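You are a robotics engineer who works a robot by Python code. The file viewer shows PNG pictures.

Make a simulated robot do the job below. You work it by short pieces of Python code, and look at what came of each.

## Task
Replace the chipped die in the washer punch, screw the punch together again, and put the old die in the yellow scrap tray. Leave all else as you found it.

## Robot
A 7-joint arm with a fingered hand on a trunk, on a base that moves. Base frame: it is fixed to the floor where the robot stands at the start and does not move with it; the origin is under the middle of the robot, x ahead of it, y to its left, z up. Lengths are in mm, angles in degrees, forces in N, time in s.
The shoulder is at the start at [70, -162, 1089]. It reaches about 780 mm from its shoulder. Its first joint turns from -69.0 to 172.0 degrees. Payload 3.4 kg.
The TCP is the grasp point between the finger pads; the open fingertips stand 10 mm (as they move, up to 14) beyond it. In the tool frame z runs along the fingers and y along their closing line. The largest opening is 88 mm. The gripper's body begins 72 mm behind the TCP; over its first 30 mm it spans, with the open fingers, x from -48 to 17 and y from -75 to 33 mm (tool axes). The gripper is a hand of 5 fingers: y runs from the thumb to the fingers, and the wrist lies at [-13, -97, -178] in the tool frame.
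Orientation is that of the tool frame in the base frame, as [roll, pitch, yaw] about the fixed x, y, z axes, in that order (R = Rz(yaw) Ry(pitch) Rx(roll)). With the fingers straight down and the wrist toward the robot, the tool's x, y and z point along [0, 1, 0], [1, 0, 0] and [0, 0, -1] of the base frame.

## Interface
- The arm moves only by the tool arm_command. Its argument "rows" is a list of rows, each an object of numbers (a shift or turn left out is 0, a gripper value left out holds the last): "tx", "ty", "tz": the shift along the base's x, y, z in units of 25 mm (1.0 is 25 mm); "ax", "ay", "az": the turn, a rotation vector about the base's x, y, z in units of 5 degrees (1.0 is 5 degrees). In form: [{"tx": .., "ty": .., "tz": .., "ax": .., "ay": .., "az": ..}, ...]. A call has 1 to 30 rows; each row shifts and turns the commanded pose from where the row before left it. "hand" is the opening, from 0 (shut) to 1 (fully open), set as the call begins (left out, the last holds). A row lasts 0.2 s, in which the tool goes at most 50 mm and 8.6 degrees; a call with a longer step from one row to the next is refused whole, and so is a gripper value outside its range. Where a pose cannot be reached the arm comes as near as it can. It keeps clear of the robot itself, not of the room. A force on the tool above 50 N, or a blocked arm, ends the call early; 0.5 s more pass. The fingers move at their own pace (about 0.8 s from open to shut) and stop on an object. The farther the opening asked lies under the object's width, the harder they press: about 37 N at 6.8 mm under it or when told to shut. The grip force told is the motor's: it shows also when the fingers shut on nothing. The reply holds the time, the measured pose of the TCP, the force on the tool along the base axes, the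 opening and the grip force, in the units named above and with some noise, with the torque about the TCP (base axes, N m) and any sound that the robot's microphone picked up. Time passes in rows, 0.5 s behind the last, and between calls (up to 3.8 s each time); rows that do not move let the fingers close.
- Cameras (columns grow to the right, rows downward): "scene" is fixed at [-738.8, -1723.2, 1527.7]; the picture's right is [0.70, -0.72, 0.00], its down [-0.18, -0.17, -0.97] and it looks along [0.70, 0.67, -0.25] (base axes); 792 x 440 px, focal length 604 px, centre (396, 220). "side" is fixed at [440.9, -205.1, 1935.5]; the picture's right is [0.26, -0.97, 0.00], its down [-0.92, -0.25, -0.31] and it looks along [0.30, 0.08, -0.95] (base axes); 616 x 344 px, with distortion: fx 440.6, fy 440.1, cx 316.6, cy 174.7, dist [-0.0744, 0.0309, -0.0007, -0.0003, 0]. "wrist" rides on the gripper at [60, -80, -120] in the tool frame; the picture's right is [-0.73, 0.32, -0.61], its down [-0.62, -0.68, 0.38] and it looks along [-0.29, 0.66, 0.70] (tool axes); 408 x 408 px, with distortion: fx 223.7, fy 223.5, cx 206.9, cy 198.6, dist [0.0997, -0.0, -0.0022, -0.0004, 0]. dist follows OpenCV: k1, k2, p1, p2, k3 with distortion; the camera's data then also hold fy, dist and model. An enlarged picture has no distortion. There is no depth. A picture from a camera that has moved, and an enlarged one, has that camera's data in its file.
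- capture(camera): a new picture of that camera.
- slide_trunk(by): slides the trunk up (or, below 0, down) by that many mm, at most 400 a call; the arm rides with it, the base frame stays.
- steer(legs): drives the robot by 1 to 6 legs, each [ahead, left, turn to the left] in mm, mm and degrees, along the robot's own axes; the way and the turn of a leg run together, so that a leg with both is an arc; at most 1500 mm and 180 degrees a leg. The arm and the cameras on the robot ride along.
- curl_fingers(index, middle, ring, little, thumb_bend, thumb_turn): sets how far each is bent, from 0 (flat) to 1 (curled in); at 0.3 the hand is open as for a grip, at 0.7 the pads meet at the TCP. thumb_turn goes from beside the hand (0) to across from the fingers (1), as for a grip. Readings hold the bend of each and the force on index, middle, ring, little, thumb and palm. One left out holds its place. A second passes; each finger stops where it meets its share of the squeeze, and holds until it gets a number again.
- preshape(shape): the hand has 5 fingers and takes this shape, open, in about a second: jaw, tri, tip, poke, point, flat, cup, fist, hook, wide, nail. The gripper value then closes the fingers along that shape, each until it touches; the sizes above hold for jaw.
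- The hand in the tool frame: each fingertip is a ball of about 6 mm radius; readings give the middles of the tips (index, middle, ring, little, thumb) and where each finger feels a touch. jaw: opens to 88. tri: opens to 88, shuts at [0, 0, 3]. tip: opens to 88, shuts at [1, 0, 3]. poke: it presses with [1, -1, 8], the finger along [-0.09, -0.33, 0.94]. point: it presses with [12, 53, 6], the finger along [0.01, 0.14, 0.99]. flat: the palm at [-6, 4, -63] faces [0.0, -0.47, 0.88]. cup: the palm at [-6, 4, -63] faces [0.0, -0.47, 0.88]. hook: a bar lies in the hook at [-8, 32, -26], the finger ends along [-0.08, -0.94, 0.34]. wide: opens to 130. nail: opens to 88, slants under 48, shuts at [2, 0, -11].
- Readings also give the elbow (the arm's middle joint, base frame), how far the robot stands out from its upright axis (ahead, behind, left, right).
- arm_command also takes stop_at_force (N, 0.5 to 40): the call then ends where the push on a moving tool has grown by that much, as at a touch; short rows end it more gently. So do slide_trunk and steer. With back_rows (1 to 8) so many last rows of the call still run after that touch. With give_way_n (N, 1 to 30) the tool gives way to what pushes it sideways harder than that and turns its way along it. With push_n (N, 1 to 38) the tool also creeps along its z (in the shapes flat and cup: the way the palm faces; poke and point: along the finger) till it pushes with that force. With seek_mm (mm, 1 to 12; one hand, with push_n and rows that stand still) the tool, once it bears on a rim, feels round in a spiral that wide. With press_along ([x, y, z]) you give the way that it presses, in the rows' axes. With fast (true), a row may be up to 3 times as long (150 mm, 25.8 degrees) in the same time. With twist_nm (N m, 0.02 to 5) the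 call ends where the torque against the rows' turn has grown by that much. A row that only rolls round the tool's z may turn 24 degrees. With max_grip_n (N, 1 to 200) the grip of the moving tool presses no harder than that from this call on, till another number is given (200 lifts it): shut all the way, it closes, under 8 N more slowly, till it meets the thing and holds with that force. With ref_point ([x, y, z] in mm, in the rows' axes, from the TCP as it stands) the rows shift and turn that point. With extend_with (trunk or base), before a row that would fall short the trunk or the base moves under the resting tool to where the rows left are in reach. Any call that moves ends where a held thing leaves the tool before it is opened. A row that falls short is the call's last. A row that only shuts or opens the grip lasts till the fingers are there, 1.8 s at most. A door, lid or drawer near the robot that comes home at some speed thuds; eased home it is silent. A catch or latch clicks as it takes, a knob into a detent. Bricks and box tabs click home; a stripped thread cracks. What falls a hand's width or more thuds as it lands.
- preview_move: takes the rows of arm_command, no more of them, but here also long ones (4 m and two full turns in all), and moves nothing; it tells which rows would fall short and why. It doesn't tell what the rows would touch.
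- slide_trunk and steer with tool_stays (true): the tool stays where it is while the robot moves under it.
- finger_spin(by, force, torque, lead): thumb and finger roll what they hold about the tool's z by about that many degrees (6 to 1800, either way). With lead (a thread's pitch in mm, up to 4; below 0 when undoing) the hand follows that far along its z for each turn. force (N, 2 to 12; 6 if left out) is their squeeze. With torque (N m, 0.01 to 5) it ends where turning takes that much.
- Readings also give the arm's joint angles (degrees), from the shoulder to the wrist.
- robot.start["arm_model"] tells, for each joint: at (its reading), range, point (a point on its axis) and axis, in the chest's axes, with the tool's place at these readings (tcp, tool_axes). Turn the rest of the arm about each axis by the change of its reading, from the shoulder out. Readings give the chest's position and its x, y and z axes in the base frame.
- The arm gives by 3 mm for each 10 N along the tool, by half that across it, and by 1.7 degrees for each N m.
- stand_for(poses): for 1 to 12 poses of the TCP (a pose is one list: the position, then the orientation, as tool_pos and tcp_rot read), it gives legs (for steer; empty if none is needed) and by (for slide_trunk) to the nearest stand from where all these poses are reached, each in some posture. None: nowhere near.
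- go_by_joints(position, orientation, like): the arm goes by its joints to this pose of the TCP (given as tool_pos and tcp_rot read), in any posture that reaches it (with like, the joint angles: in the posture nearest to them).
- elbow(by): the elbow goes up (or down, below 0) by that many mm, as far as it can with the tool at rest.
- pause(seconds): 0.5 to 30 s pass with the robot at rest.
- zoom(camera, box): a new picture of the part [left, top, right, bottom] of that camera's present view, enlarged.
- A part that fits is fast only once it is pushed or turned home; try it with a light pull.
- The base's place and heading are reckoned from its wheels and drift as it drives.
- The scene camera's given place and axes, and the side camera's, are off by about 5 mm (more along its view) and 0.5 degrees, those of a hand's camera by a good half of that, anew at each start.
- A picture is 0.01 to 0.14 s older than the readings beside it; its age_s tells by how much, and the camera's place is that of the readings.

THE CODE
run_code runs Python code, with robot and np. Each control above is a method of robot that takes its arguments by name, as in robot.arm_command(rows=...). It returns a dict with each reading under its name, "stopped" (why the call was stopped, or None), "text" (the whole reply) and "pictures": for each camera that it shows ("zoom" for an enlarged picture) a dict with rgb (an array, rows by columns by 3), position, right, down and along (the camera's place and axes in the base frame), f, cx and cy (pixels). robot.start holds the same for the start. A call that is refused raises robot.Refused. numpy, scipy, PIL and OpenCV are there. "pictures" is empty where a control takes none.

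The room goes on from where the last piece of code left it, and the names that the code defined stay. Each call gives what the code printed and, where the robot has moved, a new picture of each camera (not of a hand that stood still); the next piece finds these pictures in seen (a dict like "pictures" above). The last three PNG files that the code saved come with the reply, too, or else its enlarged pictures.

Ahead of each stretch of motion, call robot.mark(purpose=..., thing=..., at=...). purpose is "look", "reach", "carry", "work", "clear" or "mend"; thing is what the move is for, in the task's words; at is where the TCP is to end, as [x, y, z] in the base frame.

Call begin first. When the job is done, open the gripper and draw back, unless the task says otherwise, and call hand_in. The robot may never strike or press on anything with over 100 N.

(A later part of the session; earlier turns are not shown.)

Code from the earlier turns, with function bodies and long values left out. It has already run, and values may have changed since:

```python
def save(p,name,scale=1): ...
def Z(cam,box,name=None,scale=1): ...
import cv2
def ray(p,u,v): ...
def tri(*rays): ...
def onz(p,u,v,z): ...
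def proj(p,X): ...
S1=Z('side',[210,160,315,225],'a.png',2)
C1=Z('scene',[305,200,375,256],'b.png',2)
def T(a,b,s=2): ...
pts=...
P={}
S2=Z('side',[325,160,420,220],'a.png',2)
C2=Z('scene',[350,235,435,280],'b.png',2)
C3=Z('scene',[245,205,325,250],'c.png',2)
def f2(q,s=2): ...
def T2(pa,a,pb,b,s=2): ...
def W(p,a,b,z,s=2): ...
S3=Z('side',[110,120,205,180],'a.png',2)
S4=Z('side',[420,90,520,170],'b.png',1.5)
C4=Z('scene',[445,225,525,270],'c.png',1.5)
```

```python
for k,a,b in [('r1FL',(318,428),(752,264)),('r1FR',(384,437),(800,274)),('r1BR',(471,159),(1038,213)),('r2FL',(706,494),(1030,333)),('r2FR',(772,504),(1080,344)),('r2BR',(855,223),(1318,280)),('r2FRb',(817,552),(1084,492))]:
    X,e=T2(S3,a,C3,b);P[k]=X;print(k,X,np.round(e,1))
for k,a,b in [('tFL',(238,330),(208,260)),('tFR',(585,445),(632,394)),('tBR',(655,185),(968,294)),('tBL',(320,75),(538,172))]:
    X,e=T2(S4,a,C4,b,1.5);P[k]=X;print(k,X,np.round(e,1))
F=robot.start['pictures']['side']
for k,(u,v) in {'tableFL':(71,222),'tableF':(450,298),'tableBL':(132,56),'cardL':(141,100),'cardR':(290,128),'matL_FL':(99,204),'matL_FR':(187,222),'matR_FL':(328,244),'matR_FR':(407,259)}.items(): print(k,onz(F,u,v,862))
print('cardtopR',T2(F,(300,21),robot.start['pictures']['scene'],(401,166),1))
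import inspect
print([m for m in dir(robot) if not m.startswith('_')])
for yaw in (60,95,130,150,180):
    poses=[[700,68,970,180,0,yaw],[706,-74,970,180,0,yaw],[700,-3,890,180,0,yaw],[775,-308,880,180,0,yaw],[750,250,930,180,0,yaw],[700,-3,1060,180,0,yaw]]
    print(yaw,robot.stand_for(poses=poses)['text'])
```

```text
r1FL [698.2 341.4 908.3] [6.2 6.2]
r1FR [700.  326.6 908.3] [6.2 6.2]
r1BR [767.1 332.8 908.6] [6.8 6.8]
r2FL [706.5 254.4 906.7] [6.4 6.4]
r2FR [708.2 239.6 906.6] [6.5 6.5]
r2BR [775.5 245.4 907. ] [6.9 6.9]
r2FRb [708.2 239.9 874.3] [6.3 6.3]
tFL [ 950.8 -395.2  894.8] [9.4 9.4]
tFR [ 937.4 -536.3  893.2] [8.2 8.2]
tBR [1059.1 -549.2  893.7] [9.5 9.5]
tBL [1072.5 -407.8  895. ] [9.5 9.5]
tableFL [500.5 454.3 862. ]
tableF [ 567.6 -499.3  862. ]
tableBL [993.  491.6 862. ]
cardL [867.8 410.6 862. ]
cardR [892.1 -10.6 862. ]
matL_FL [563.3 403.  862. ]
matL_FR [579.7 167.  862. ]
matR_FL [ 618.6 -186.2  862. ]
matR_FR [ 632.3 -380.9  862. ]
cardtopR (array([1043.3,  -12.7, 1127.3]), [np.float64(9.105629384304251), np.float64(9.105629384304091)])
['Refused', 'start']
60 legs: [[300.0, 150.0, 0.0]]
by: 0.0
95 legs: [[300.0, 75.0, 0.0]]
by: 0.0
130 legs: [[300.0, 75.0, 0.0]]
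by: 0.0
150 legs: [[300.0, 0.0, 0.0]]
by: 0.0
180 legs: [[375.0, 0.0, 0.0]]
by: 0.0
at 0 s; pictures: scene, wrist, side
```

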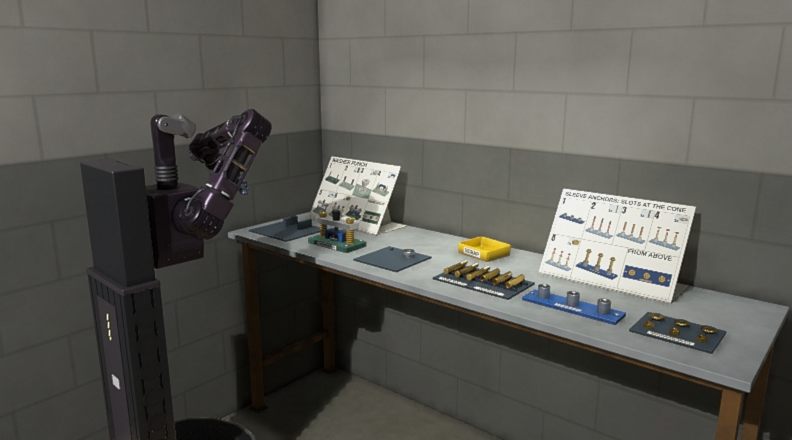

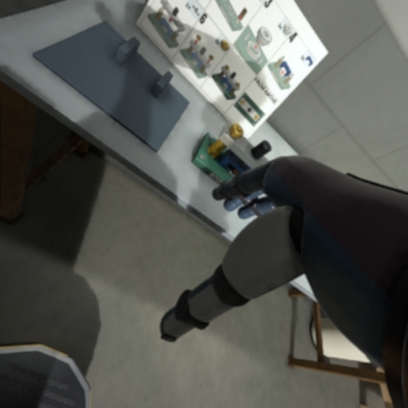

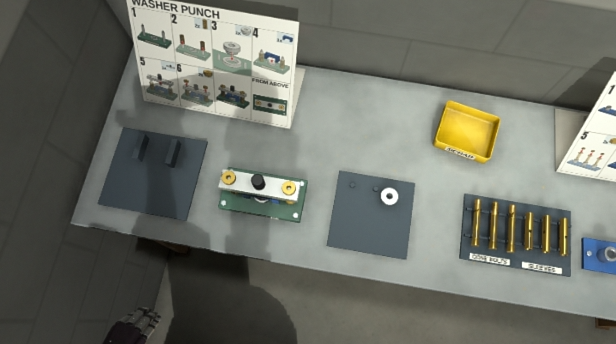

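```python
from scipy.spatial.transform import Rotation as Rot
from scipy.optimize import least_squares, minimize
AM=robot.start['arm_model']
q0=np.array(AM['at']);RNG=np.array(AM['range']);PT=np.array(AM['point']);AX=np.array(AM['axis']);AX=AX/np.linalg.norm(AX,axis=1)[:,None]
TCP0=np.array(AM['tcp']);TA=np.array(AM['tool_axes']).T
def fk(q):
    R=np.eye(3);t=np.zeros(3);pts=[]
    for i in range(7):
        pts.append(R@PT[i]+t)
        Ri=Rot.from_rotvec(AX[i]*np.radians(q[i]-q0[i])).as_matrix()
        t=t+R@(PT[i]-Ri@PT[i]);R=R@Ri
    return R@TCP0+t,R@TA,np.array(pts)
def RM(rpy): return Rot.from_euler('xyz',rpy,degrees=True).as_matrix()
def ik(pos,rpy,chest,qs=None):
    Rt=RM(rpy);mid=RNG.mean(1);half=(RNG[:,1]-RNG[:,0])/2
    def res(q):
        p,R,_=fk(q)
        return np.r_[(p+chest-pos),Rot.from_matrix(R@Rt.T).as_rotvec()*200,0.7*((q-mid)/half)**4]
    s=least_squares(res,np.clip(q0 if qs is None else qs,RNG[:,0]+1,RNG[:,1]-1),bounds=(RNG[:,0],RNG[:,1]),max_nfev=60)
    q=s.x
    return q,np.linalg.norm(s.fun[:6]),np.minimum(q-RNG[:,0],RNG[:,1]-q).min()
TG={'nutL':[693,67,970],'nutR':[706,-74,970],'up':[700,-3,1060],'die':[700,-3,897],'rest':[737,290,950],'restup':[737,290,1040],'new':[775,-308,882],'mat':[670,-260,878]}
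for ch in ([300,75,1089],[300,150,1089],[250,150,1089],[300,150,1000],[300,150,1180],[330,120,1089]):
    print(ch)
    for k,v in TG.items():
        q,e,m=ik(np.array(v,float),[180,0,95],np.array(ch,float));print('  ',k,q.round(0),round(e,1),round(m,0),(fk(q)[2][3]+ch).round(0))
```

```text
[300, 75, 1089]
   nutL [ 135.   22. -121.  136. -107.   63.  -67.] 0.0 8.0 [ 591. -177. 1287.]
   nutR [ 130.   58. -121.  141. -111.   69.  -98.] 0.0 3.0 [ 519. -337. 1195.]
   up [ 145.   41. -117.  133.  -89.   67.  -96.] 0.0 11.0 [ 523. -269. 1287.]
   die [ 120.   37. -127.  142. -130.   68.  -70.] 0.0 2.0 [ 605. -253. 1203.]
   rest [ 121.  -17. -112.   89.  -96.   66.  -76.] 0.0 6.0 [ 621.   28. 1231.]
   restup [ 134.  -15. -110.   83.  -80.   66.  -89.] 0.0 8.0 [ 586.   21. 1284.]
   new [  81.   85.  -86.  105. -104.   50. -160.] 0.0 12.0 [ 425. -391. 1082.]
   mat [  79.  101.  -89.  133. -116.   50. -144.] 0.0 11.0 [ 341. -395. 1095.]
[300, 150, 1089]
   nutL [ 133.   41. -123.  142. -111.   66.  -79.] 0.0 2.0 [ 562. -193. 1250.]
   nutR [ 123.   77. -112.  138. -108.   71. -121.] 0.0 6.0 [ 455. -306. 1133.]
   up [ 146.   57. -118.  134.  -90.   71. -110.] 0.0 10.0 [ 485. -258. 1237.]
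   die [ 112.   61. -120.  144. -130.   70.  -92.] 0.0 0.0 [ 535. -268. 1142.]
   rest [ 126.   -5. -116.  105. -100.   62.  -71.] 0.0 18.0 [ 625.   41. 1257.]
   restup [ 137.   -2. -113.  100.  -84.   63.  -85.] 0.0 18.0 [ 587.   28. 1307.]
   new [ 137.   84. -147.   94.  -93.   42. -172.] 13.3 0.0 [ 418. -317. 1106.]
   mat [  96.  105. -102.  119. -101.   49. -168.] 0.0 4.0 [ 315. -316. 1077.]
[250, 150, 1089]
   nutL [ 128.   40. -121.  131. -111.   65.  -89.] 0.0 13.0 [ 527. -193. 1231.]
   nutR [ 120.   70. -112.  127. -108.   67. -124.] 0.0 14.0 [ 438. -292. 1145.]
   up [ 140.   53. -118.  124.  -92.   68. -115.] 0.0 13.0 [ 461. -244. 1237.]
   die [ 108.   57. -116.  132. -127.   66. -100.] 0.0 12.0 [ 502. -257. 1137.]
   rest [ 120.   -4. -116.   95. -100.   62.  -81.] 0.0 19.0 [ 591.   34. 1233.]
   restup [ 132.   -3. -114.   90.  -85.   63.  -94.] 0.0 18.0 [ 557.   30. 1285.]
   new [ 115.   76. -128.   84.  -90.   39. -172.] 18.2 0.0 [ 416. -305. 1115.]
   mat [  68.   96.  -77.  111. -100.   45. -166.] 0.0 6.0 [ 318. -321. 1097.]
[300, 150, 1000]
   nutL [ 146.   42. -117.  134.  -89.   68.  -95.] 0.0 10.0 [ 518. -200. 1197.]
   nutR [ 145.   71. -117.  130.  -90.   76. -127.] 0.0 5.0 [ 450. -296. 1093.]
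   up [ 157.   52. -118.  121.  -74.   76. -122.] 0.0 5.0 [ 462. -239. 1189.]
   die [ 134.   60. -120.  141. -107.   69. -101.] 0.0 3.0 [ 508. -265. 1112.]
   rest [ 137.   -2. -113.  100.  -84.   63.  -85.] 0.0 18.0 [ 587.   28. 1218.]
   restup [ 146.   -2. -111.   89.  -69.   67. -101.] 0.0 14.0 [ 549.   25. 1251.]
   new [ 152.   84. -147.   94.  -90.   58. -172.] 17.6 0.0 [ 414. -316. 1034.]
   mat [  74.  106.  -66.  118.  -88.   59. -170.] 0.0 2.0 [ 316. -315. 1027.]
[300, 150, 1180]
   nutL [ 116.   37. -129.  143. -135.   70.  -67.] 0.0 1.0 [ 609. -181. 1279.]
   nutR [  92.   78. -100.  139. -130.   65. -115.] 0.0 5.0 [ 460. -308. 1178.]
   up [ 130.   60. -121.  142. -111.   69.  -99.] 0.0 2.0 [ 513. -266. 1283.]
   die [  84.   61. -111.  139. -151.   70.  -92.] 0.0 5.0 [ 542. -267. 1151.]
   rest [ 112.   -8. -121.  105. -116.   65.  -62.] 0.0 15.0 [ 657.   54. 1278.]
   restup [ 126.   -5. -116.  106. -100.   62.  -71.] 0.0 18.0 [ 625.   41. 1348.]
   new [ 116.   78. -147.   88.  -91.   21. -172.] 9.7 0.0 [ 450. -310. 1193.]
   mat [  68.   99.  -98.  114. -116.   26. -155.] 0.0 17.0 [ 349. -321. 1184.]
[330, 120, 1089]
   nutL [ 134.   32. -119.  144. -107.   68.  -71.] 7.6 0.0 [ 607. -184. 1270.]
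   nutR [ 125.   74. -112.  144. -107.   74. -112.] 6.5 0.0 [ 497. -330. 1146.]
   up [ 149.   52. -117.  140.  -88.   71. -100.] 0.0 4.0 [ 517. -271. 1261.]
   die [ 103.   55. -108.  144. -124.   78.  -91.] 21.5 0.0 [ 596. -278. 1127.]
   rest [ 128.  -11. -114.  105.  -97.   64.  -67.] 0.0 12.0 [ 643.   43. 1262.]
   restup [ 139.   -8. -110.   99.  -81.   64.  -81.] 0.0 15.0 [ 604.   27. 1312.]
   new [  46.   92.  -54.  103.  -95.   46. -172.] 0.0 0.0 [ 420. -351. 1093.]
   mat [  85.  110.  -94.  129. -106.   47. -160.] 0.0 12.0 [ 322. -341. 1094.]
at 0 s; pictures: none, as the robot has not moved
```

```python
p=Z('scene',[60,200,460,440],'a.png',1.3)
p=Z('wrist',[0,150,260,408],'b.png',1.5)
W0=Z('wrist',[185,110,285,210],'c.png',2)
C=robot.start['pictures']['scene']
print('leg FL foot',onz(C,258,409,0),'leg BL foot',onz(C,330,370,0))
```

```text
leg FL foot [601.8 460.8   0. ] leg BL foot [1070.3  507.7    0. ]
at 0 s; pictures: a.png, b.png, c.png
```

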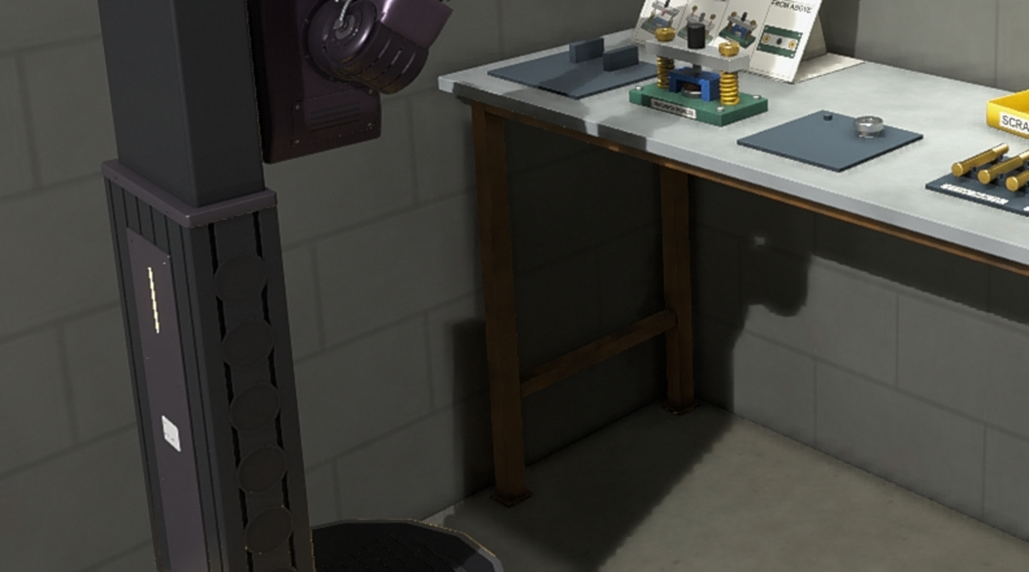

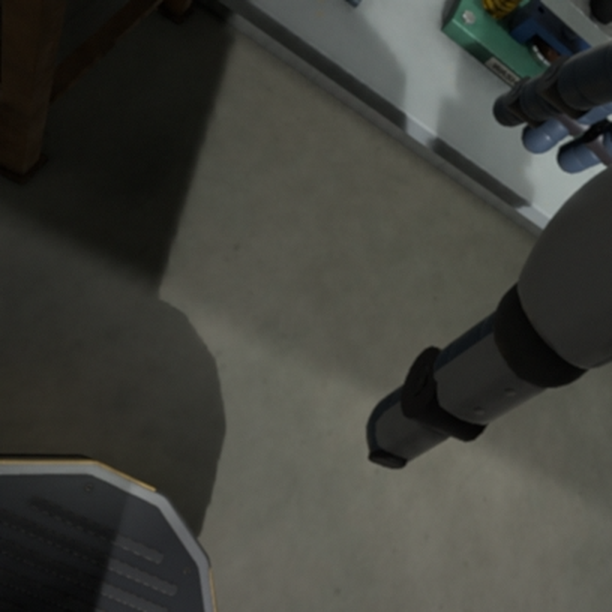

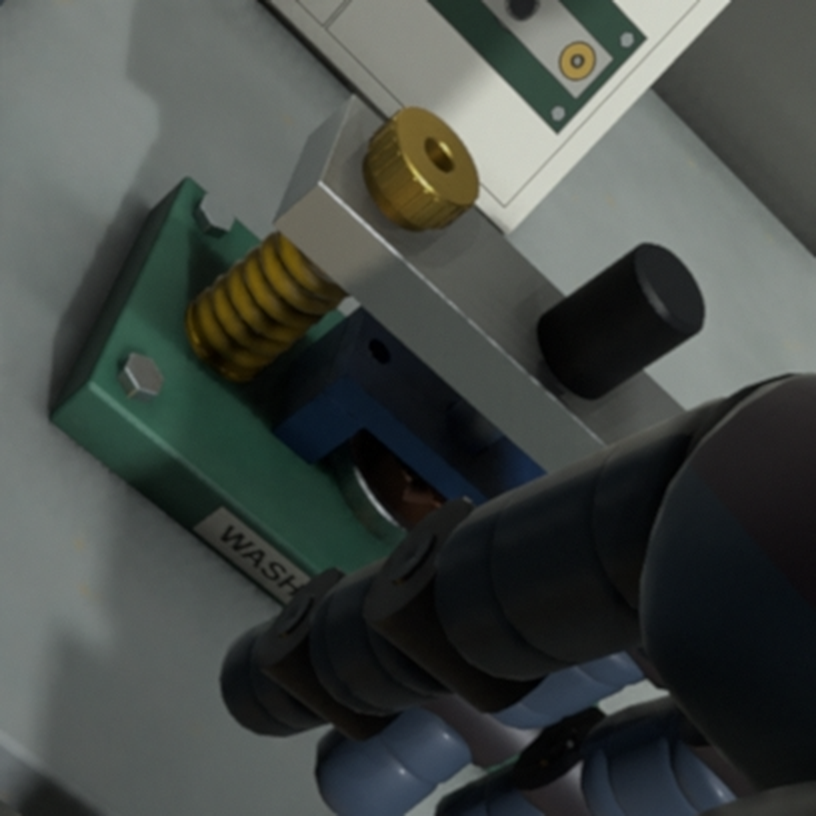

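```python
TG={'nutL':[693,67,970],'nutR':[706,-74,970],'up':[700,-3,1050],'die':[700,-3,897],'rest':[737,290,950],'restup':[737,290,1050],'new':[775,-308,882],'mat':[670,-250,878]}
out=[]
for x in (170,210,250):
  for y in (40,90,140):
    for z in (1089,1180):
        ch=np.array([x,y,z],float);ms=[];es=[]
        for k,v in TG.items():
            q,e,m=ik(np.array(v,float),[180,0,95],ch,qs=np.array([100,45,-100,110,-105,55,-110.]));ms.append(m);es.append(e)
        print(ch,np.round(ms),np.round(es))
```

```text
[ 170.   40. 1089.] [21. 20. 19. 20.  0.  0.  7. 27.] [ 0.  0.  0.  0. 10. 17.  0.  0.]
[ 170.   40. 1180.] [20. 21. 20. 20.  0.  0.  7. 34.] [ 0.  0.  0.  0. 10. 10.  0.  0.]
[ 170.   90. 1089.] [20. 20. 18. 20.  7.  5.  0. 22.] [ 0.  0.  0.  0.  0.  0. 10.  0.]
[ 170.   90. 1180.] [20. 23. 20. 21.  7.  7.  0. 29.] [ 0.  0.  0.  0.  0.  0. 11.  0.]
[ 170.  140. 1089.] [20. 20. 17. 21. 17. 15.  0.  8.] [ 0.  0.  0.  0.  0.  0. 29.  0.]
[ 170.  140. 1180.] [20. 25. 20. 24. 17. 17.  0. 13.] [ 0.  0.  0.  0.  0.  0. 30.  0.]
[ 210.   40. 1089.] [20. 18. 18. 18.  0.  0. 13. 23.] [0. 0. 0. 0. 0. 4. 0. 0.]
[ 210.   40. 1180.] [19. 18. 19. 17.  0.  0. 17. 28.] [0. 0. 0. 0. 0. 0. 0. 0.]
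[ 210.   90. 1089.] [19. 18. 17. 18.  9.  8.  0. 24.] [0. 0. 0. 0. 0. 0. 1. 0.]
[ 210.   90. 1180.] [18. 20. 18. 18.  9.  9.  0. 33.] [0. 0. 0. 0. 0. 0. 1. 0.]
[ 210.  140. 1089.] [18. 17. 15. 18. 18. 17.  0. 11.] [ 0.  0.  0.  0.  0.  0. 21.  0.]
[ 210.  140. 1180.] [17. 22. 18. 20. 17. 18.  0. 17.] [ 0.  0.  0.  0.  0.  0. 20.  0.]
[ 250.   40. 1089.] [20. 15. 17. 15.  1.  0. 18. 14.] [0. 0. 0. 0. 0. 0. 0. 0.]
[ 250.   40. 1180.] [18. 14. 16. 14.  0.  1. 24. 20.] [0. 0. 0. 0. 0. 0. 0. 0.]
[ 250.   90. 1089.] [17. 14. 15. 12. 10. 10.  4. 21.] [0. 0. 0. 0. 0. 0. 0. 0.]
[ 250.   90. 1180.] [16. 14. 13. 13.  9. 10.  6. 27.] [0. 0. 0. 0. 0. 0. 0. 0.]
[ 250.  140. 1089.] [13. 14. 13. 12. 18. 17.  0. 13.] [ 0.  0.  0.  0.  0.  0. 14.  0.]
[ 250.  140. 1180.] [12. 15. 12. 15. 17. 18.  0. 22.] [ 0.  0.  0.  0.  0.  0. 13.  0.]
at 0 s; pictures: none, as the robot has not moved
```

```python
def show(r,full=False):
    if full: print(r['text']);return
    print('t',r['time_s'],'pos',r['tool_pos'],'rot',r['tcp_rot'],'F',r['wrist_force'],'M',r['moment'],'w',r['gripper_width'],'g',r['gripper_force'],'ff',r.get('finger forces'),'stop',r['stopped'])
    extra=[l for l in r['text'].split('\n') if l.split(':')[0] not in ('time_s','tool_pos','tcp_rot','wrist_force','moment','gripper_width','gripper_force','shape','bend','finger forces','fingertips','joint angles','elbow','trunk travel left (down, up)','robot x, y, heading','stands out','chest position','chest axes')]
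    if extra: print('   ',extra)
robot.mark(purpose='reach',thing='left nut of the washer punch',at=[693,67,975])
r=robot.steer(legs=[[240,85,0]]);show(r,True)
r=robot.preshape(shape='tip');show(r,True)
```

```text
time_s: 2.2
tool_pos: [560.1, 191.7, 1082.9]
tcp_rot: [-179.9, -0.1, 89.9]
wrist_force: [0.1, 0.4, 0.4]
moment: [0.0, -0.01, -0.01]
gripper_width: 87.5
gripper_force: 0.1
shape: jaw
bend: [0.3, 0.3, 0.3, 0.3, 0.3, 0.97]
finger forces: [0.0, 0.1, 0.1, 0.0, 0.0, 0.0]
fingertips: [[4.8, 49.3, 2.0], [-9.5, 49.7, 3.2], [-22.9, 49.0, -0.7], [-36.0, 48.4, -16.4], [0.3, -49.2, 0.8]]
joint angles: [142.9, 3.7, -93.1, 118.3, -76.9, 80.8, -66.9]
elbow: [499.9, -68.2, 1336.4]
trunk travel left (down, up): [-575.0, 365.0]
robot x, y, heading: [243.4, 85.6, -0.0]
stands out: [381.0, 261.0, 261.0, 261.0]
chest position: [244.1, 83.2, 1089.0]
chest axes: [[1.0, -0.0009, -0.0008], [0.001, 1.0, 0.0005], [0.0008, -0.0005, 1.0]]
time_s: 3.1
tool_pos: [559.6, 191.6, 1083.2]
tcp_rot: [-180.0, -0.2, 89.9]
wrist_force: [0.3, -0.8, -1.1]
moment: [0.01, -0.02, 0.04]
gripper_width: 82.8
gripper_force: 0.1
shape: tip
bend: [0.31, 0.92, 0.93, 0.92, 0.33, 0.97]
finger forces: [0.1, 0.0, 0.0, 0.0, 0.0, 0.1]
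fingertips: [[-0.4, 49.1, 2.5], [-8.7, -3.8, -38.2], [-20.9, -4.8, -44.3], [-31.0, -7.1, -47.0], [0.3, -49.2, 0.8]]
joint angles: [142.9, 3.7, -93.1, 118.3, -76.9, 80.8, -66.9]
elbow: [499.9, -68.2, 1336.4]
trunk travel left (down, up): [-575.0, 365.0]
robot x, y, heading: [243.5, 85.7, -0.0]
stands out: [373.0, 261.0, 261.0, 261.0]
chest position: [243.7, 83.1, 1089.0]
chest axes: [[1.0, -0.001, -0.0003], [0.001, 1.0, 0.0006], [0.0003, -0.0006, 1.0]]
at 3 s; pictures: scene, wrist, side
```

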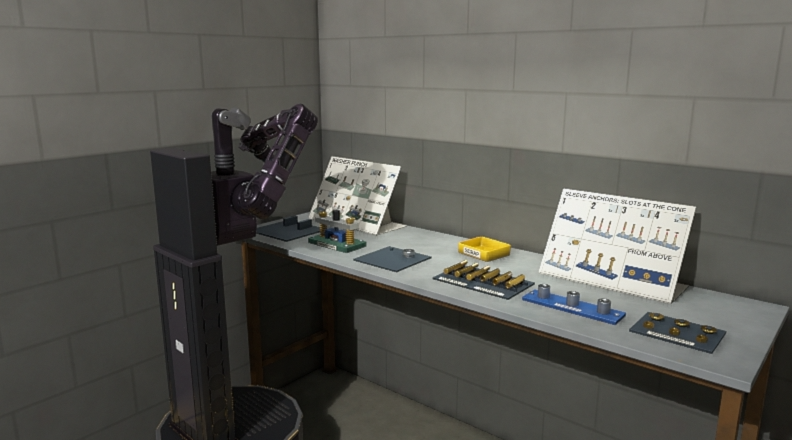

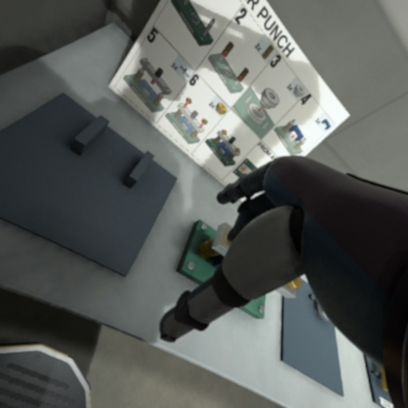

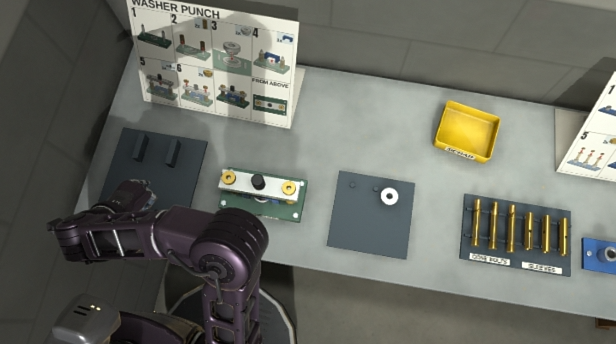

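```python
W1=Z('wrist',[60,100,190,230],'a.png',1.5)
W1b=Z('wrist',[165,205,275,325],'b.png',1.5)
last=r
CMD={'p':np.array(r['tool_pos'],float),'R':RM(r['tcp_rot'])}
def upd(r):
    global last
    last=r;return r
def cur():
    return np.array(last['tool_pos'],float),RM(last['tcp_rot'])
def path_rows(p0,R0,way,yaw=None,R1=None,step=35,ease=True):
    """rows along a polyline (corners rounded a little), turning on the way"""
    pts=[np.array(p0,float)]+[np.array(w,float) for w in way]
    if R1 is None: R1=R0 if yaw is None else RM([180,0,yaw])
    rv=Rot.from_matrix(R1@R0.T).as_rotvec(degrees=True)
    seg=np.array([np.linalg.norm(b-a) for a,b in zip(pts,pts[1:])]);L=seg.sum();cum=np.r_[0,np.cumsum(seg)]
    n=int(max(1,np.ceil(L/step*(1.25 if ease else 1)),np.ceil(np.linalg.norm(rv)/6.0*(1.25 if ease else 1))))
    n=min(n,30)
    w=np.ones(n)
    if ease and n>=4: w[0]=w[-1]=0.5
    if ease and n>=7: w[0]=w[-1]=0.4;w[1]=w[-2]=0.8
    s=np.r_[0,np.cumsum(w)]/w.sum()
    PP=np.array([[np.interp(si*L,cum,[p[k] for p in pts]) for k in range(3)] for si in s]) if L>0 else np.array([pts[0]]*(n+1))
    rows=[]
    for i in range(n):
        d=(PP[i+1]-PP[i])/25;a=rv*(s[i+1]-s[i])/5
        rows.append(dict(tx=float(d[0]),ty=float(d[1]),tz=float(d[2]),ax=float(a[0]),ay=float(a[1]),az=float(a[2])))
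    return rows,pts[-1],R1
def go(*way,yaw=None,R1=None,step=35,ease=True,preview=False,meas=False,hold=0,**kw):
    p0,R0=cur() if meas else (CMD['p'],CMD['R'])
    rows,p1,R1=path_rows(p0,R0,way,yaw,R1,step,ease)
    rows=rows+[{'tx':0.0}]*hold
    if preview:
        print(robot.preview_move(rows=rows)['text']);return
    r=upd(robot.arm_command(rows=rows,**kw))
    if r['stopped'] or 'push_n' in kw or 'give_way_n' in kw: CMD['p'],CMD['R']=cur()[0],R1
    else: CMD['p'],CMD['R']=p1,R1
    show(r);return r
YAW=95.3
go([690,75,1040],[693,67,1020],yaw=YAW,preview=True)
```

```text
every row is in reach
fingertips at the last pose, as now bent (base frame): [[741.0, 72.0, 1018.0], [690.0, 60.0, 1058.0], [689.0, 47.0, 1064.0], [688.0, 36.0, 1067.0], [642.0, 63.0, 1019.0]]
at 3 s; pictures: scene, wrist, side, a.png, b.png
```

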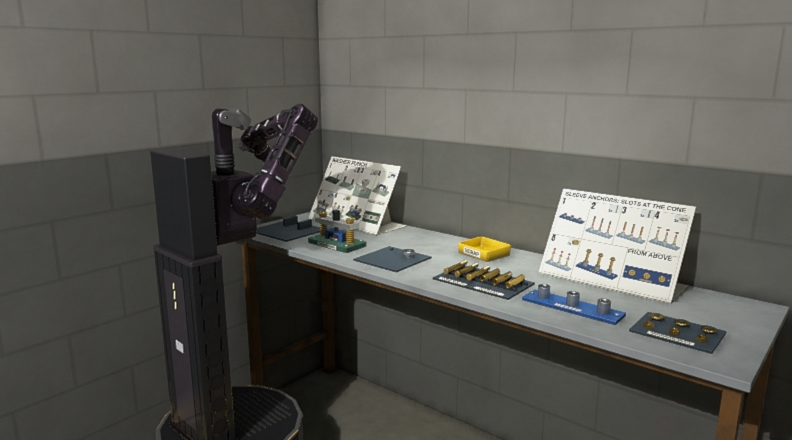

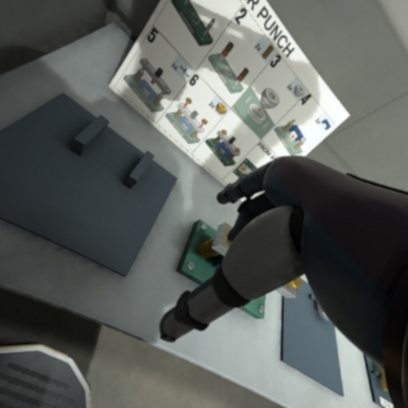

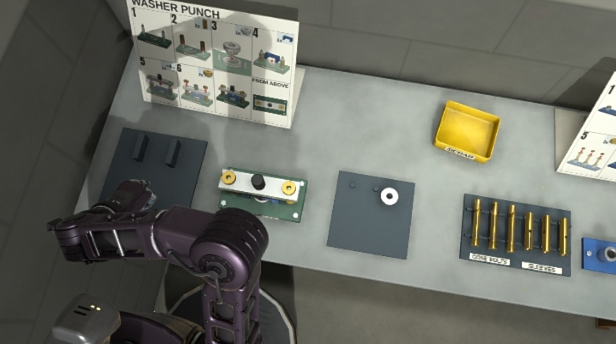

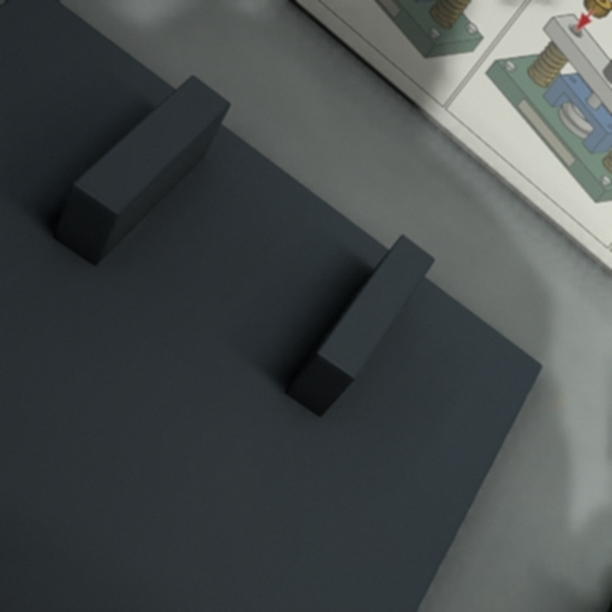

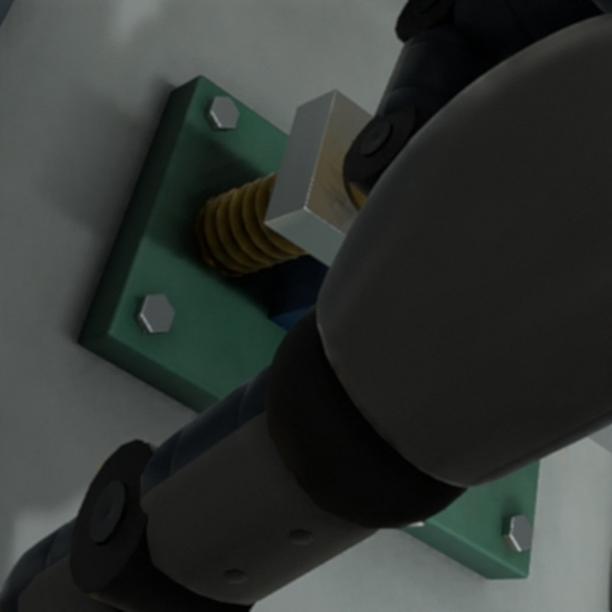

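```python
r=go([680,80,1045],[693,67,1020],yaw=YAW,hand=0.62);print(r['fingertips'],r['joint angles'])
W2=Z('wrist',[130,170,290,330],'a.png',2);R2=last
W2f=robot.capture(camera='wrist')['pictures']['wrist']
C5=Z('scene',[295,185,385,256],'b.png',2)
```

```text
t 5.9 pos [691.4, 66.7, 1022.5] rot [-179.9, 0.4, 95.3] F [-0.1, -0.3, 0.5] M [0.0, -0.02, -0.02] w 53.0 g 0.1 ff [0.1, 0.0, 0.1, 0.1, 0.0, 0.0] stop None
    ["joints allow a turn about the tool's z of: [90.0, -50.0]"]
[[0.3, 32.6, 3.1], [-8.1, -2.6, -39.1], [-21.2, -6.0, -46.0], [-30.0, -7.0, -52.1], [0.5, -34.1, 3.4]] [136.9, 25.4, -119.2, 121.9, -95.8, 61.3, -88.9]
at 6 s; pictures: scene, wrist, side, a.png, b.png
```

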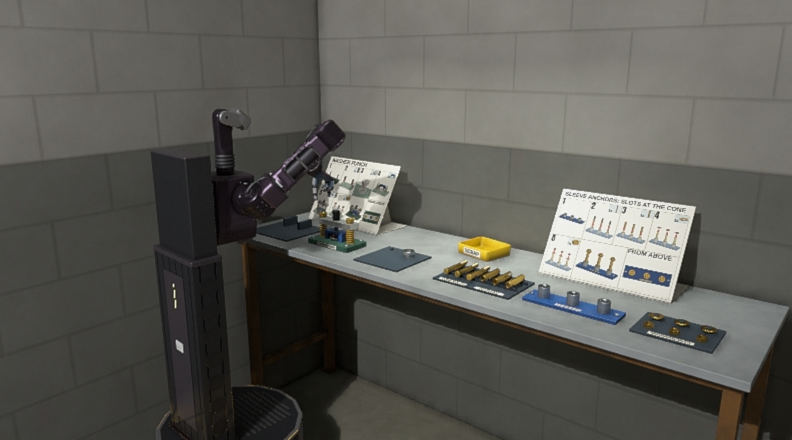

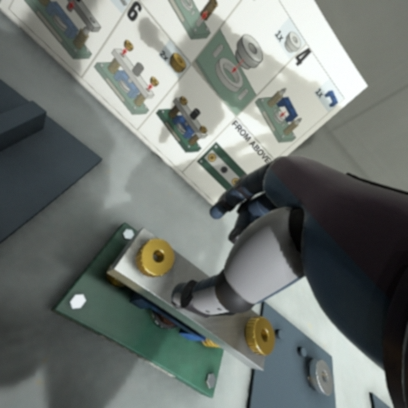

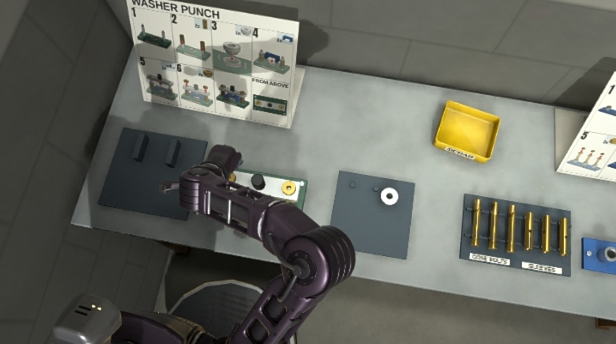

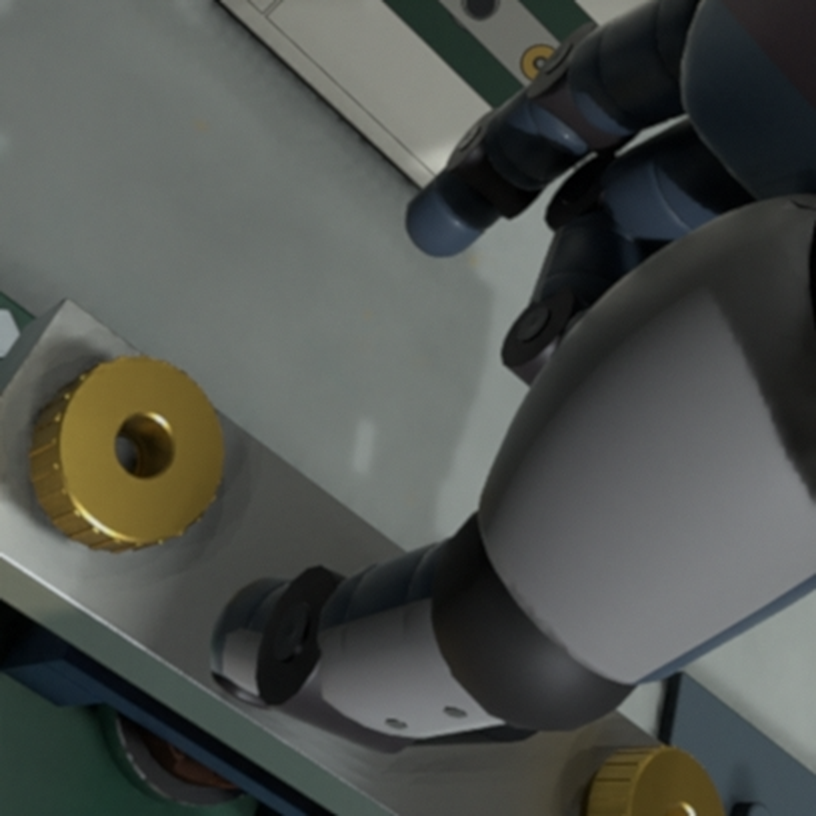

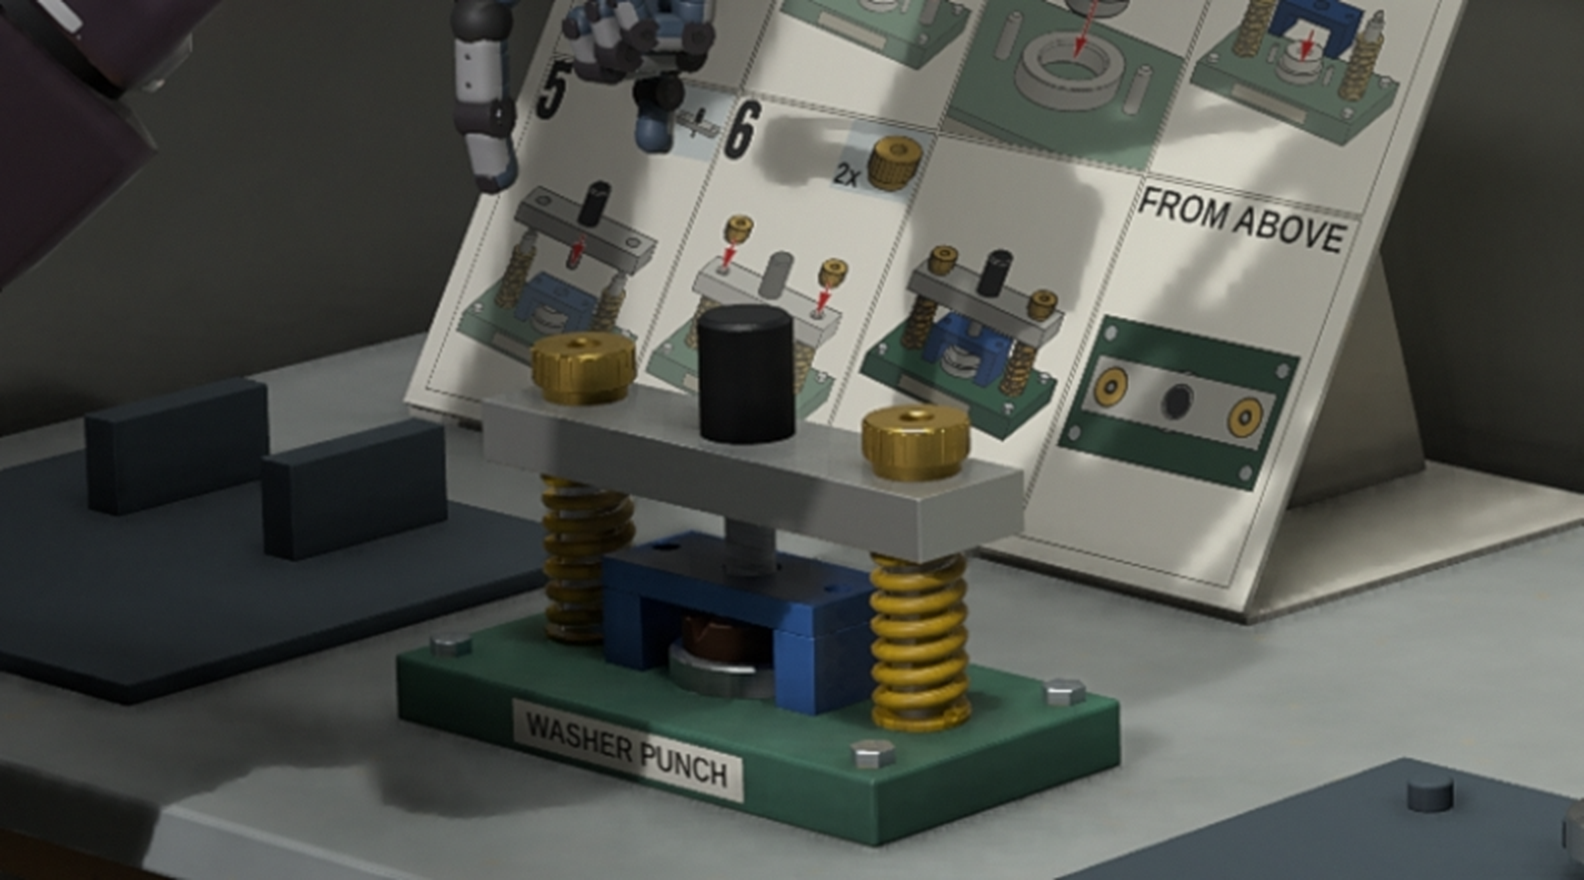

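```python
W2a=Z('wrist',[45,210,175,340],'a.png',2)
W2b=Z('wrist',[185,295,345,408],'b.png',2)
S5=Z('side',[150,130,330,235],'c.png',2)
def tips(r):
    p=np.array(r['tool_pos']);R=RM(r['tcp_rot']);return np.array([p+R@np.array(t) for t in r['fingertips']])
tp=tips(R2);print(tp)
for nm,p in (('W2',W2),('C5',C5),('S5',S5)):
    print(nm,[ (proj(p,t)+.5)*2-.5 for t in tp[[0,4]]],(proj(p,P['nutL'])+.5)*2-.5)
```

```text
[[ 723.8   70.  1019.3]
 [ 689.6   58.7 1061.7]
 [ 687.4   45.4 1068.7]
 [ 687.3   36.6 1074.8]
 [ 657.4   64.  1019.2]]
W2 [array([423.5, 195.7]), array([242.3, 607.6])] [208.4 422.7]
C5 [array([628.3, 203.3]), array([473. , 240.3])] [563.3 345.2]
S5 [array([557.4, 179.2]), array([510.9, 364. ])] [560.1 300.2]
at 6 s; pictures: a.png, b.png, c.png
```

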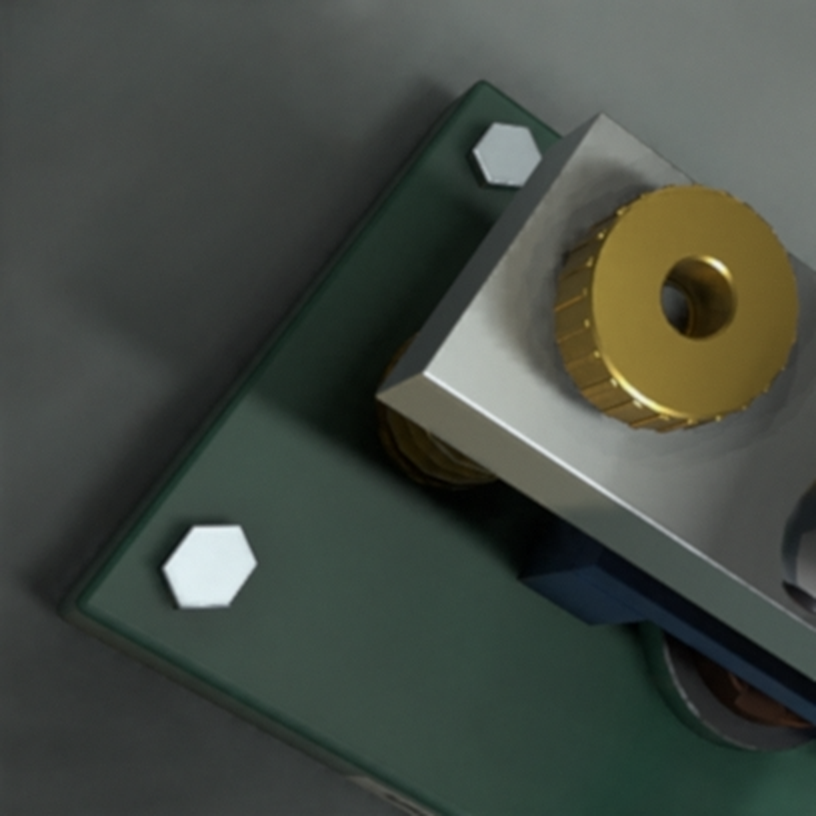

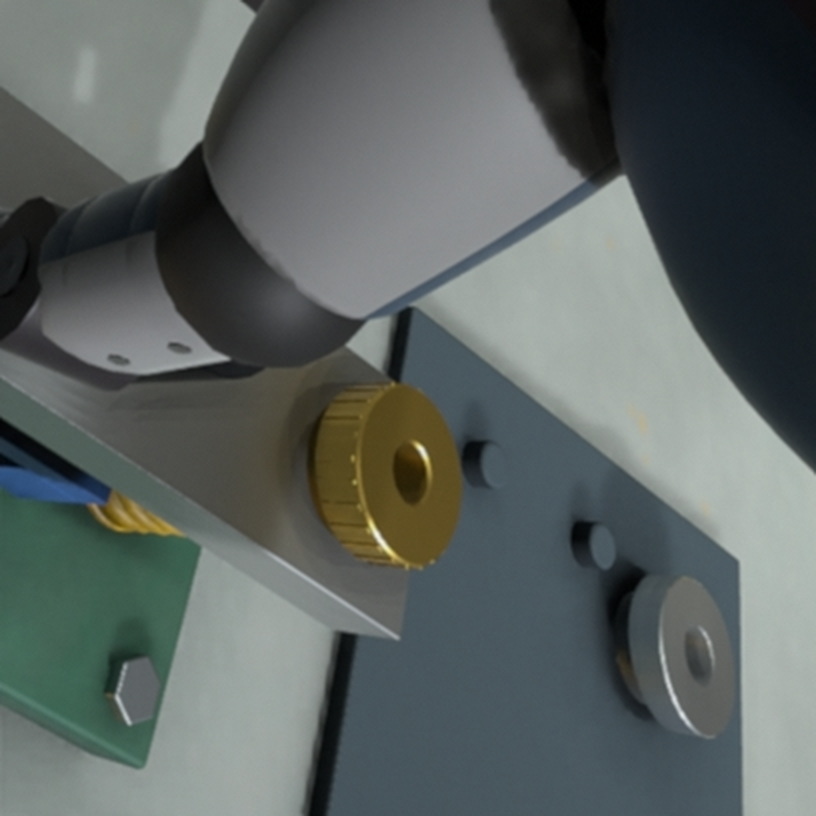

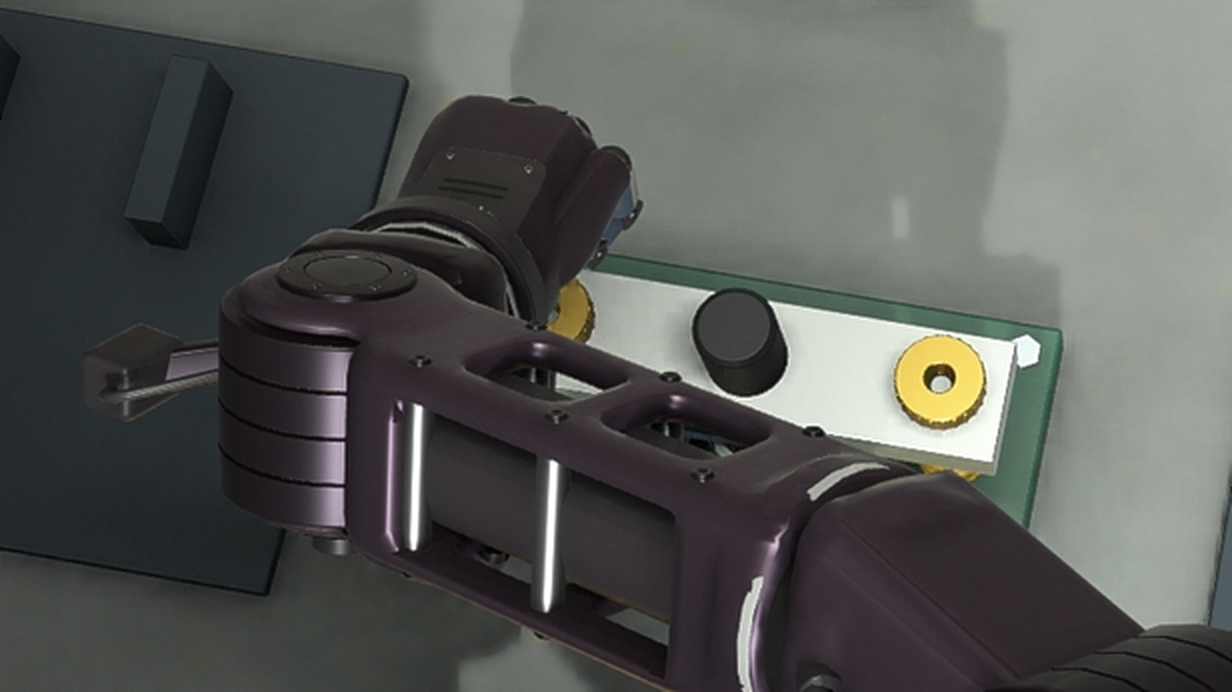

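```python
OBS=[]  # (cam, group, pic, name, uv)
def ob(cam,grp,p,s,d,sig=1.0):
    for k,v in d.items(): OBS.append((cam,grp,p,k,f2(v,s),sig))
ob('side','s',S1,2,{k:v[0] for k,v in pts.items() if not k.startswith(('base','blueFRtop'))})
ob('scene','c',C1,2,{k:v[1] for k,v in pts.items() if not k.startswith(('base','blueFRtop'))})
ob('side','s',S1,2,{'plateBLtop':(194,96)})
ob('side','s',S2,2,{'peg1':(384,283),'peg2':(651,327),'die':(810,414),'matBL':(233,122),'matBR':(1106,267)})
ob('scene','c',C2,2,{'peg1':(773,262),'die':(1092,309),'matBL':(735,228),'matBR':(1521,422)})
for k,a,b in [('r1FL',(318,428),(752,264)),('r1FR',(384,437),(800,274)),('r1BR',(471,159),(1038,213)),('r2FL',(706,494),(1030,333)),('r2FR',(772,504),(1080,344)),('r2BR',(855,223),(1318,280)),('r2FRb',(817,552),(1084,492))]:
    ob('side','s',S3,2,{k:a});ob('scene','c',C3,2,{k:b})
for k,a,b in [('tFL',(238,330),(208,260)),('tFR',(585,445),(632,394)),('tBR',(655,185),(968,294)),('tBL',(320,75),(538,172))]:
    ob('side','s',S4,1.5,{k:a},4);ob('scene','c',C4,1.5,{k:b},4)
ob('wrist','w0',W0,2,{'nutL':(439,155),'knob':(669,288),'boltFL':(143,374),'plateFLtop':(323,183),'plateBLtop':(353,97),'plateFLbot':(274,222)})
ob('wrist','w1',W1,1.5,{'r1FL':(74,184),'r1FR':(115,213),'r1BR':(230,104),'r2FL':(317,353),'r2FR':(354,377),'r2BR':(435,259),'r2FRb':(321,416)})
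ob('wrist','w1',W1b,1.5,{'boltBL':(224,112),'boltFL':(157,313),'plateBLtop':(335,90),'plateFLtop':(305,208),'plateFLbot':(265,222),'boltFR':(519,533)})
ob('wrist','w2',W2,2,{'nutL':(145,445),'plateBLtop':(67,298)})
ob('wrist','w2',W2a,2,{'boltBL':(507,153),'boltFL':(210,566),'nutL':(699,297),'plateBLtop':(602,114),'plateFLtop':(426,374),'plateFLbot':(377,397)})
ob('wrist','w2',W2b,2,{'nutR':(413,472),'boltFR':(139,689),'plateFRtop':(400,638),'peg1':(491,465),'peg2':(600,546),'die':(700,655),'matBL':(413,308),'matBR':(739,561)})
KNOWN={'idx2':(tp[0],0.8),'th2':(tp[4],1.0)}
ob('wrist','w2',W2,2,{'idx2':(438,224)},1.5);ob('wrist','w2',W2,2,{'th2':(252,655)},8)
ob('scene','c',C5,2,{'idx2':(654,134),'th2':(493,173)},1.5)
LEVEL=[['nutL','nutR'],['boltFL','boltFR','boltBL','boltBR'],['plateFLtop','plateFRtop','plateBLtop','plateBRtop'],['r1FL','r1FR','r1BR','r2FL','r2FR','r2BR'],['peg1','peg2'],['matBL','matBR'],['tFL','tFR','tBR','tBL']]
def corr(p,cam,cp,gp=None):
    A=np.array([p['right'],p['down'],p['along']]).T;o=np.array(p['position'],float)
    A2=A@Rot.from_rotvec(np.radians(cp[3:])).as_matrix();o2=o+A@cp[:3]
    if gp is not None:
        A2=Rot.from_rotvec(np.radians(gp[3:])).as_matrix()@A2;o2=o2+gp[:3]
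    q=dict(p);q['position']=o2;q['right'],q['down'],q['along']=A2.T;return q
CAMS=['side','scene','wrist'];SOL={}
def bundle():
    names=sorted({o[3] for o in OBS});grps=sorted({o[1] for o in OBS if o[0]=='wrist'})
    X0=[]
    for n in names:
        if n in KNOWN: X0.append(KNOWN[n][0])
        elif n in SOL.get('X',{}): X0.append(SOL['X'][n])
        else: X0.append(tri(*[ray(o[2],*o[4]) for o in OBS if o[3]==n])[0])
    x0=np.r_[np.zeros(18+6*len(grps)),np.ravel(X0)]
    def un(x): return {c:x[6*i:6*i+6] for i,c in enumerate(CAMS)},{g:x[18+6*i:24+6*i] for i,g in enumerate(grps)},dict(zip(names,x[18+6*len(grps):].reshape(-1,3)))
    def res(x,v=False):
        cp,gp,X=un(x);rr=[];cache={}
        for cam,g,p,n,uv,sig in OBS:
            if id(p) not in cache: cache[id(p)]=corr(p,cam,cp[cam],gp.get(g))
            e=(proj(cache[id(p)],X[n])-uv);rr+=list(e/sig)
            if v and np.linalg.norm(e)>1.6*sig: print(cam,g,n,e)
        for c in ('side','scene'): rr+=list(cp[c]/np.array([7,7,10,.6,.6,.6]))
        rr+=list(cp['wrist']/np.array([2.5,2.5,4,.3,.3,.3]))
        for g in grps: rr+=list(gp[g]/(np.array([5,5,.5,.12,.12,.4]) if g=='w0' else np.array([.4,.4,.4,.12,.12,.12])))
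        for n,(k,s) in KNOWN.items():
            if n in X: rr+=list((X[n]-k)/s)
        for L in LEVEL:
            z=np.array([X[n][2] for n in L if n in X]);rr+=list((z-z.mean())/0.25)
        return np.array(rr)
    s=least_squares(res,x0,loss='soft_l1',x_scale='jac',max_nfev=40);res(s.x,True)
    cp,gp,X=un(s.x);SOL.update(cp=cp,gp=gp,X=X)
    cov=np.linalg.inv(s.jac.T@s.jac);sd=un(np.sqrt(np.diag(cov)))[2]
    print('cost',s.cost);print({k:np.round(v,2).tolist() for k,v in cp.items()});print({k:np.round(v,2).tolist() for k,v in gp.items()})
    for n in names: print(n,X[n],sd[n])
bundle()
```

```text
wrist w1 r1FR [ 2.  -0.1]
cost 15.221555014088914
{'side': [1.94, -0.11, 3.01, -0.07, 0.2, 0.31], 'scene': [-1.01, 6.27, 4.64, -0.37, -0.15, -0.07], 'wrist': [-3.02, -3.17, -0.69, 0.13, 0.06, -0.04]}
{'w0': [-0.47, -0.92, -0.04, -0.04, 0.01, 0.15], 'w1': [-0.02, 0.01, -0.07, 0.04, 0.02, 0.03], 'w2': [0.05, 0.07, 0.14, -0.0, -0.07, -0.02]}
blueFLbot [678.2  43.6 861.8] [1.3 1.2 1.3]
blueFRbot [686.  -47.9 862. ] [1.3 1.2 1.3]
boltBL [736.4  94.6 865.8] [1.3 1.1 1.3]
boltBR [750.9 -88.9 865.8] [1.4 1.2 1.3]
boltFL [652.5  87.7 865.8] [1.2 1.  1.2]
boltFR [667.3 -95.5 865.8] [1.3 1.2 1.3]
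die [ 773.6 -310.7  869.6] [1.7 1.7 1.4]
idx2 [ 723.7   69.7 1018.9] [0.8 0.8 0.8]
knob [702.   -0.5 976. ] [1.2 1.  1.1]
matBL [ 815.  -172.5  846.9] [1.6 1.4 1.4]
matBR [ 831.2 -370.2  846.9] [1.9 2.  1.5]
nutL [695.9  71.2 956.4] [1.1 0.9 1.1]
nutR [707.5 -72.3 956.4] [1.2 1.1 1.1]
peg1 [ 783.9 -214.1  855.3] [1.6 1.5 1.4]
peg2 [ 788.8 -273.8  855.3] [1.7 1.7 1.4]
plateBLtop [716.4  95.4 939.1] [1.1 0.9 1.1]
plateBRtop [731.7 -93.1 939. ] [1.3 1.2 1.1]
plateFLbot [671.   92.  920.8] [1.1 1.  1.3]
plateFLtop [671.5  91.4 939.2] [1.1 0.9 1.1]
plateFRbot [686.6 -96.4 920. ] [1.3 1.2 1.2]
plateFRtop [686.7 -97.  939. ] [1.2 1.2 1.1]
r1BR [773.4 343.7 880.9] [1.5 1.5 1.3]
r1FL [703.5 352.5 880.8] [1.4 1.5 1.3]
r1FR [705.2 337.8 880.8] [1.4 1.5 1.3]
r2BR [780.8 253.8 880.8] [1.4 1.3 1.3]
r2FL [710.8 263.  880.7] [1.3 1.3 1.3]
r2FR [712.5 248.1 880.7] [1.3 1.2 1.3]
r2FRb [712.3 247.9 848.3] [1.3 1.3 1.4]
tBL [1070.8 -410.8  879.2] [3.5 2.9 1.9]
tBR [1056.2 -552.7  879.2] [3.6 3.1 1.9]
tFL [ 949.  -398.4  879.2] [3.1 2.8 1.9]
tFR [ 933.7 -540.   879.2] [3.2 3.  1.9]
th2 [ 656.8   64.  1018.6] [1.  0.9 1. ]
at 6 s; pictures: none, as the robot has not moved
```

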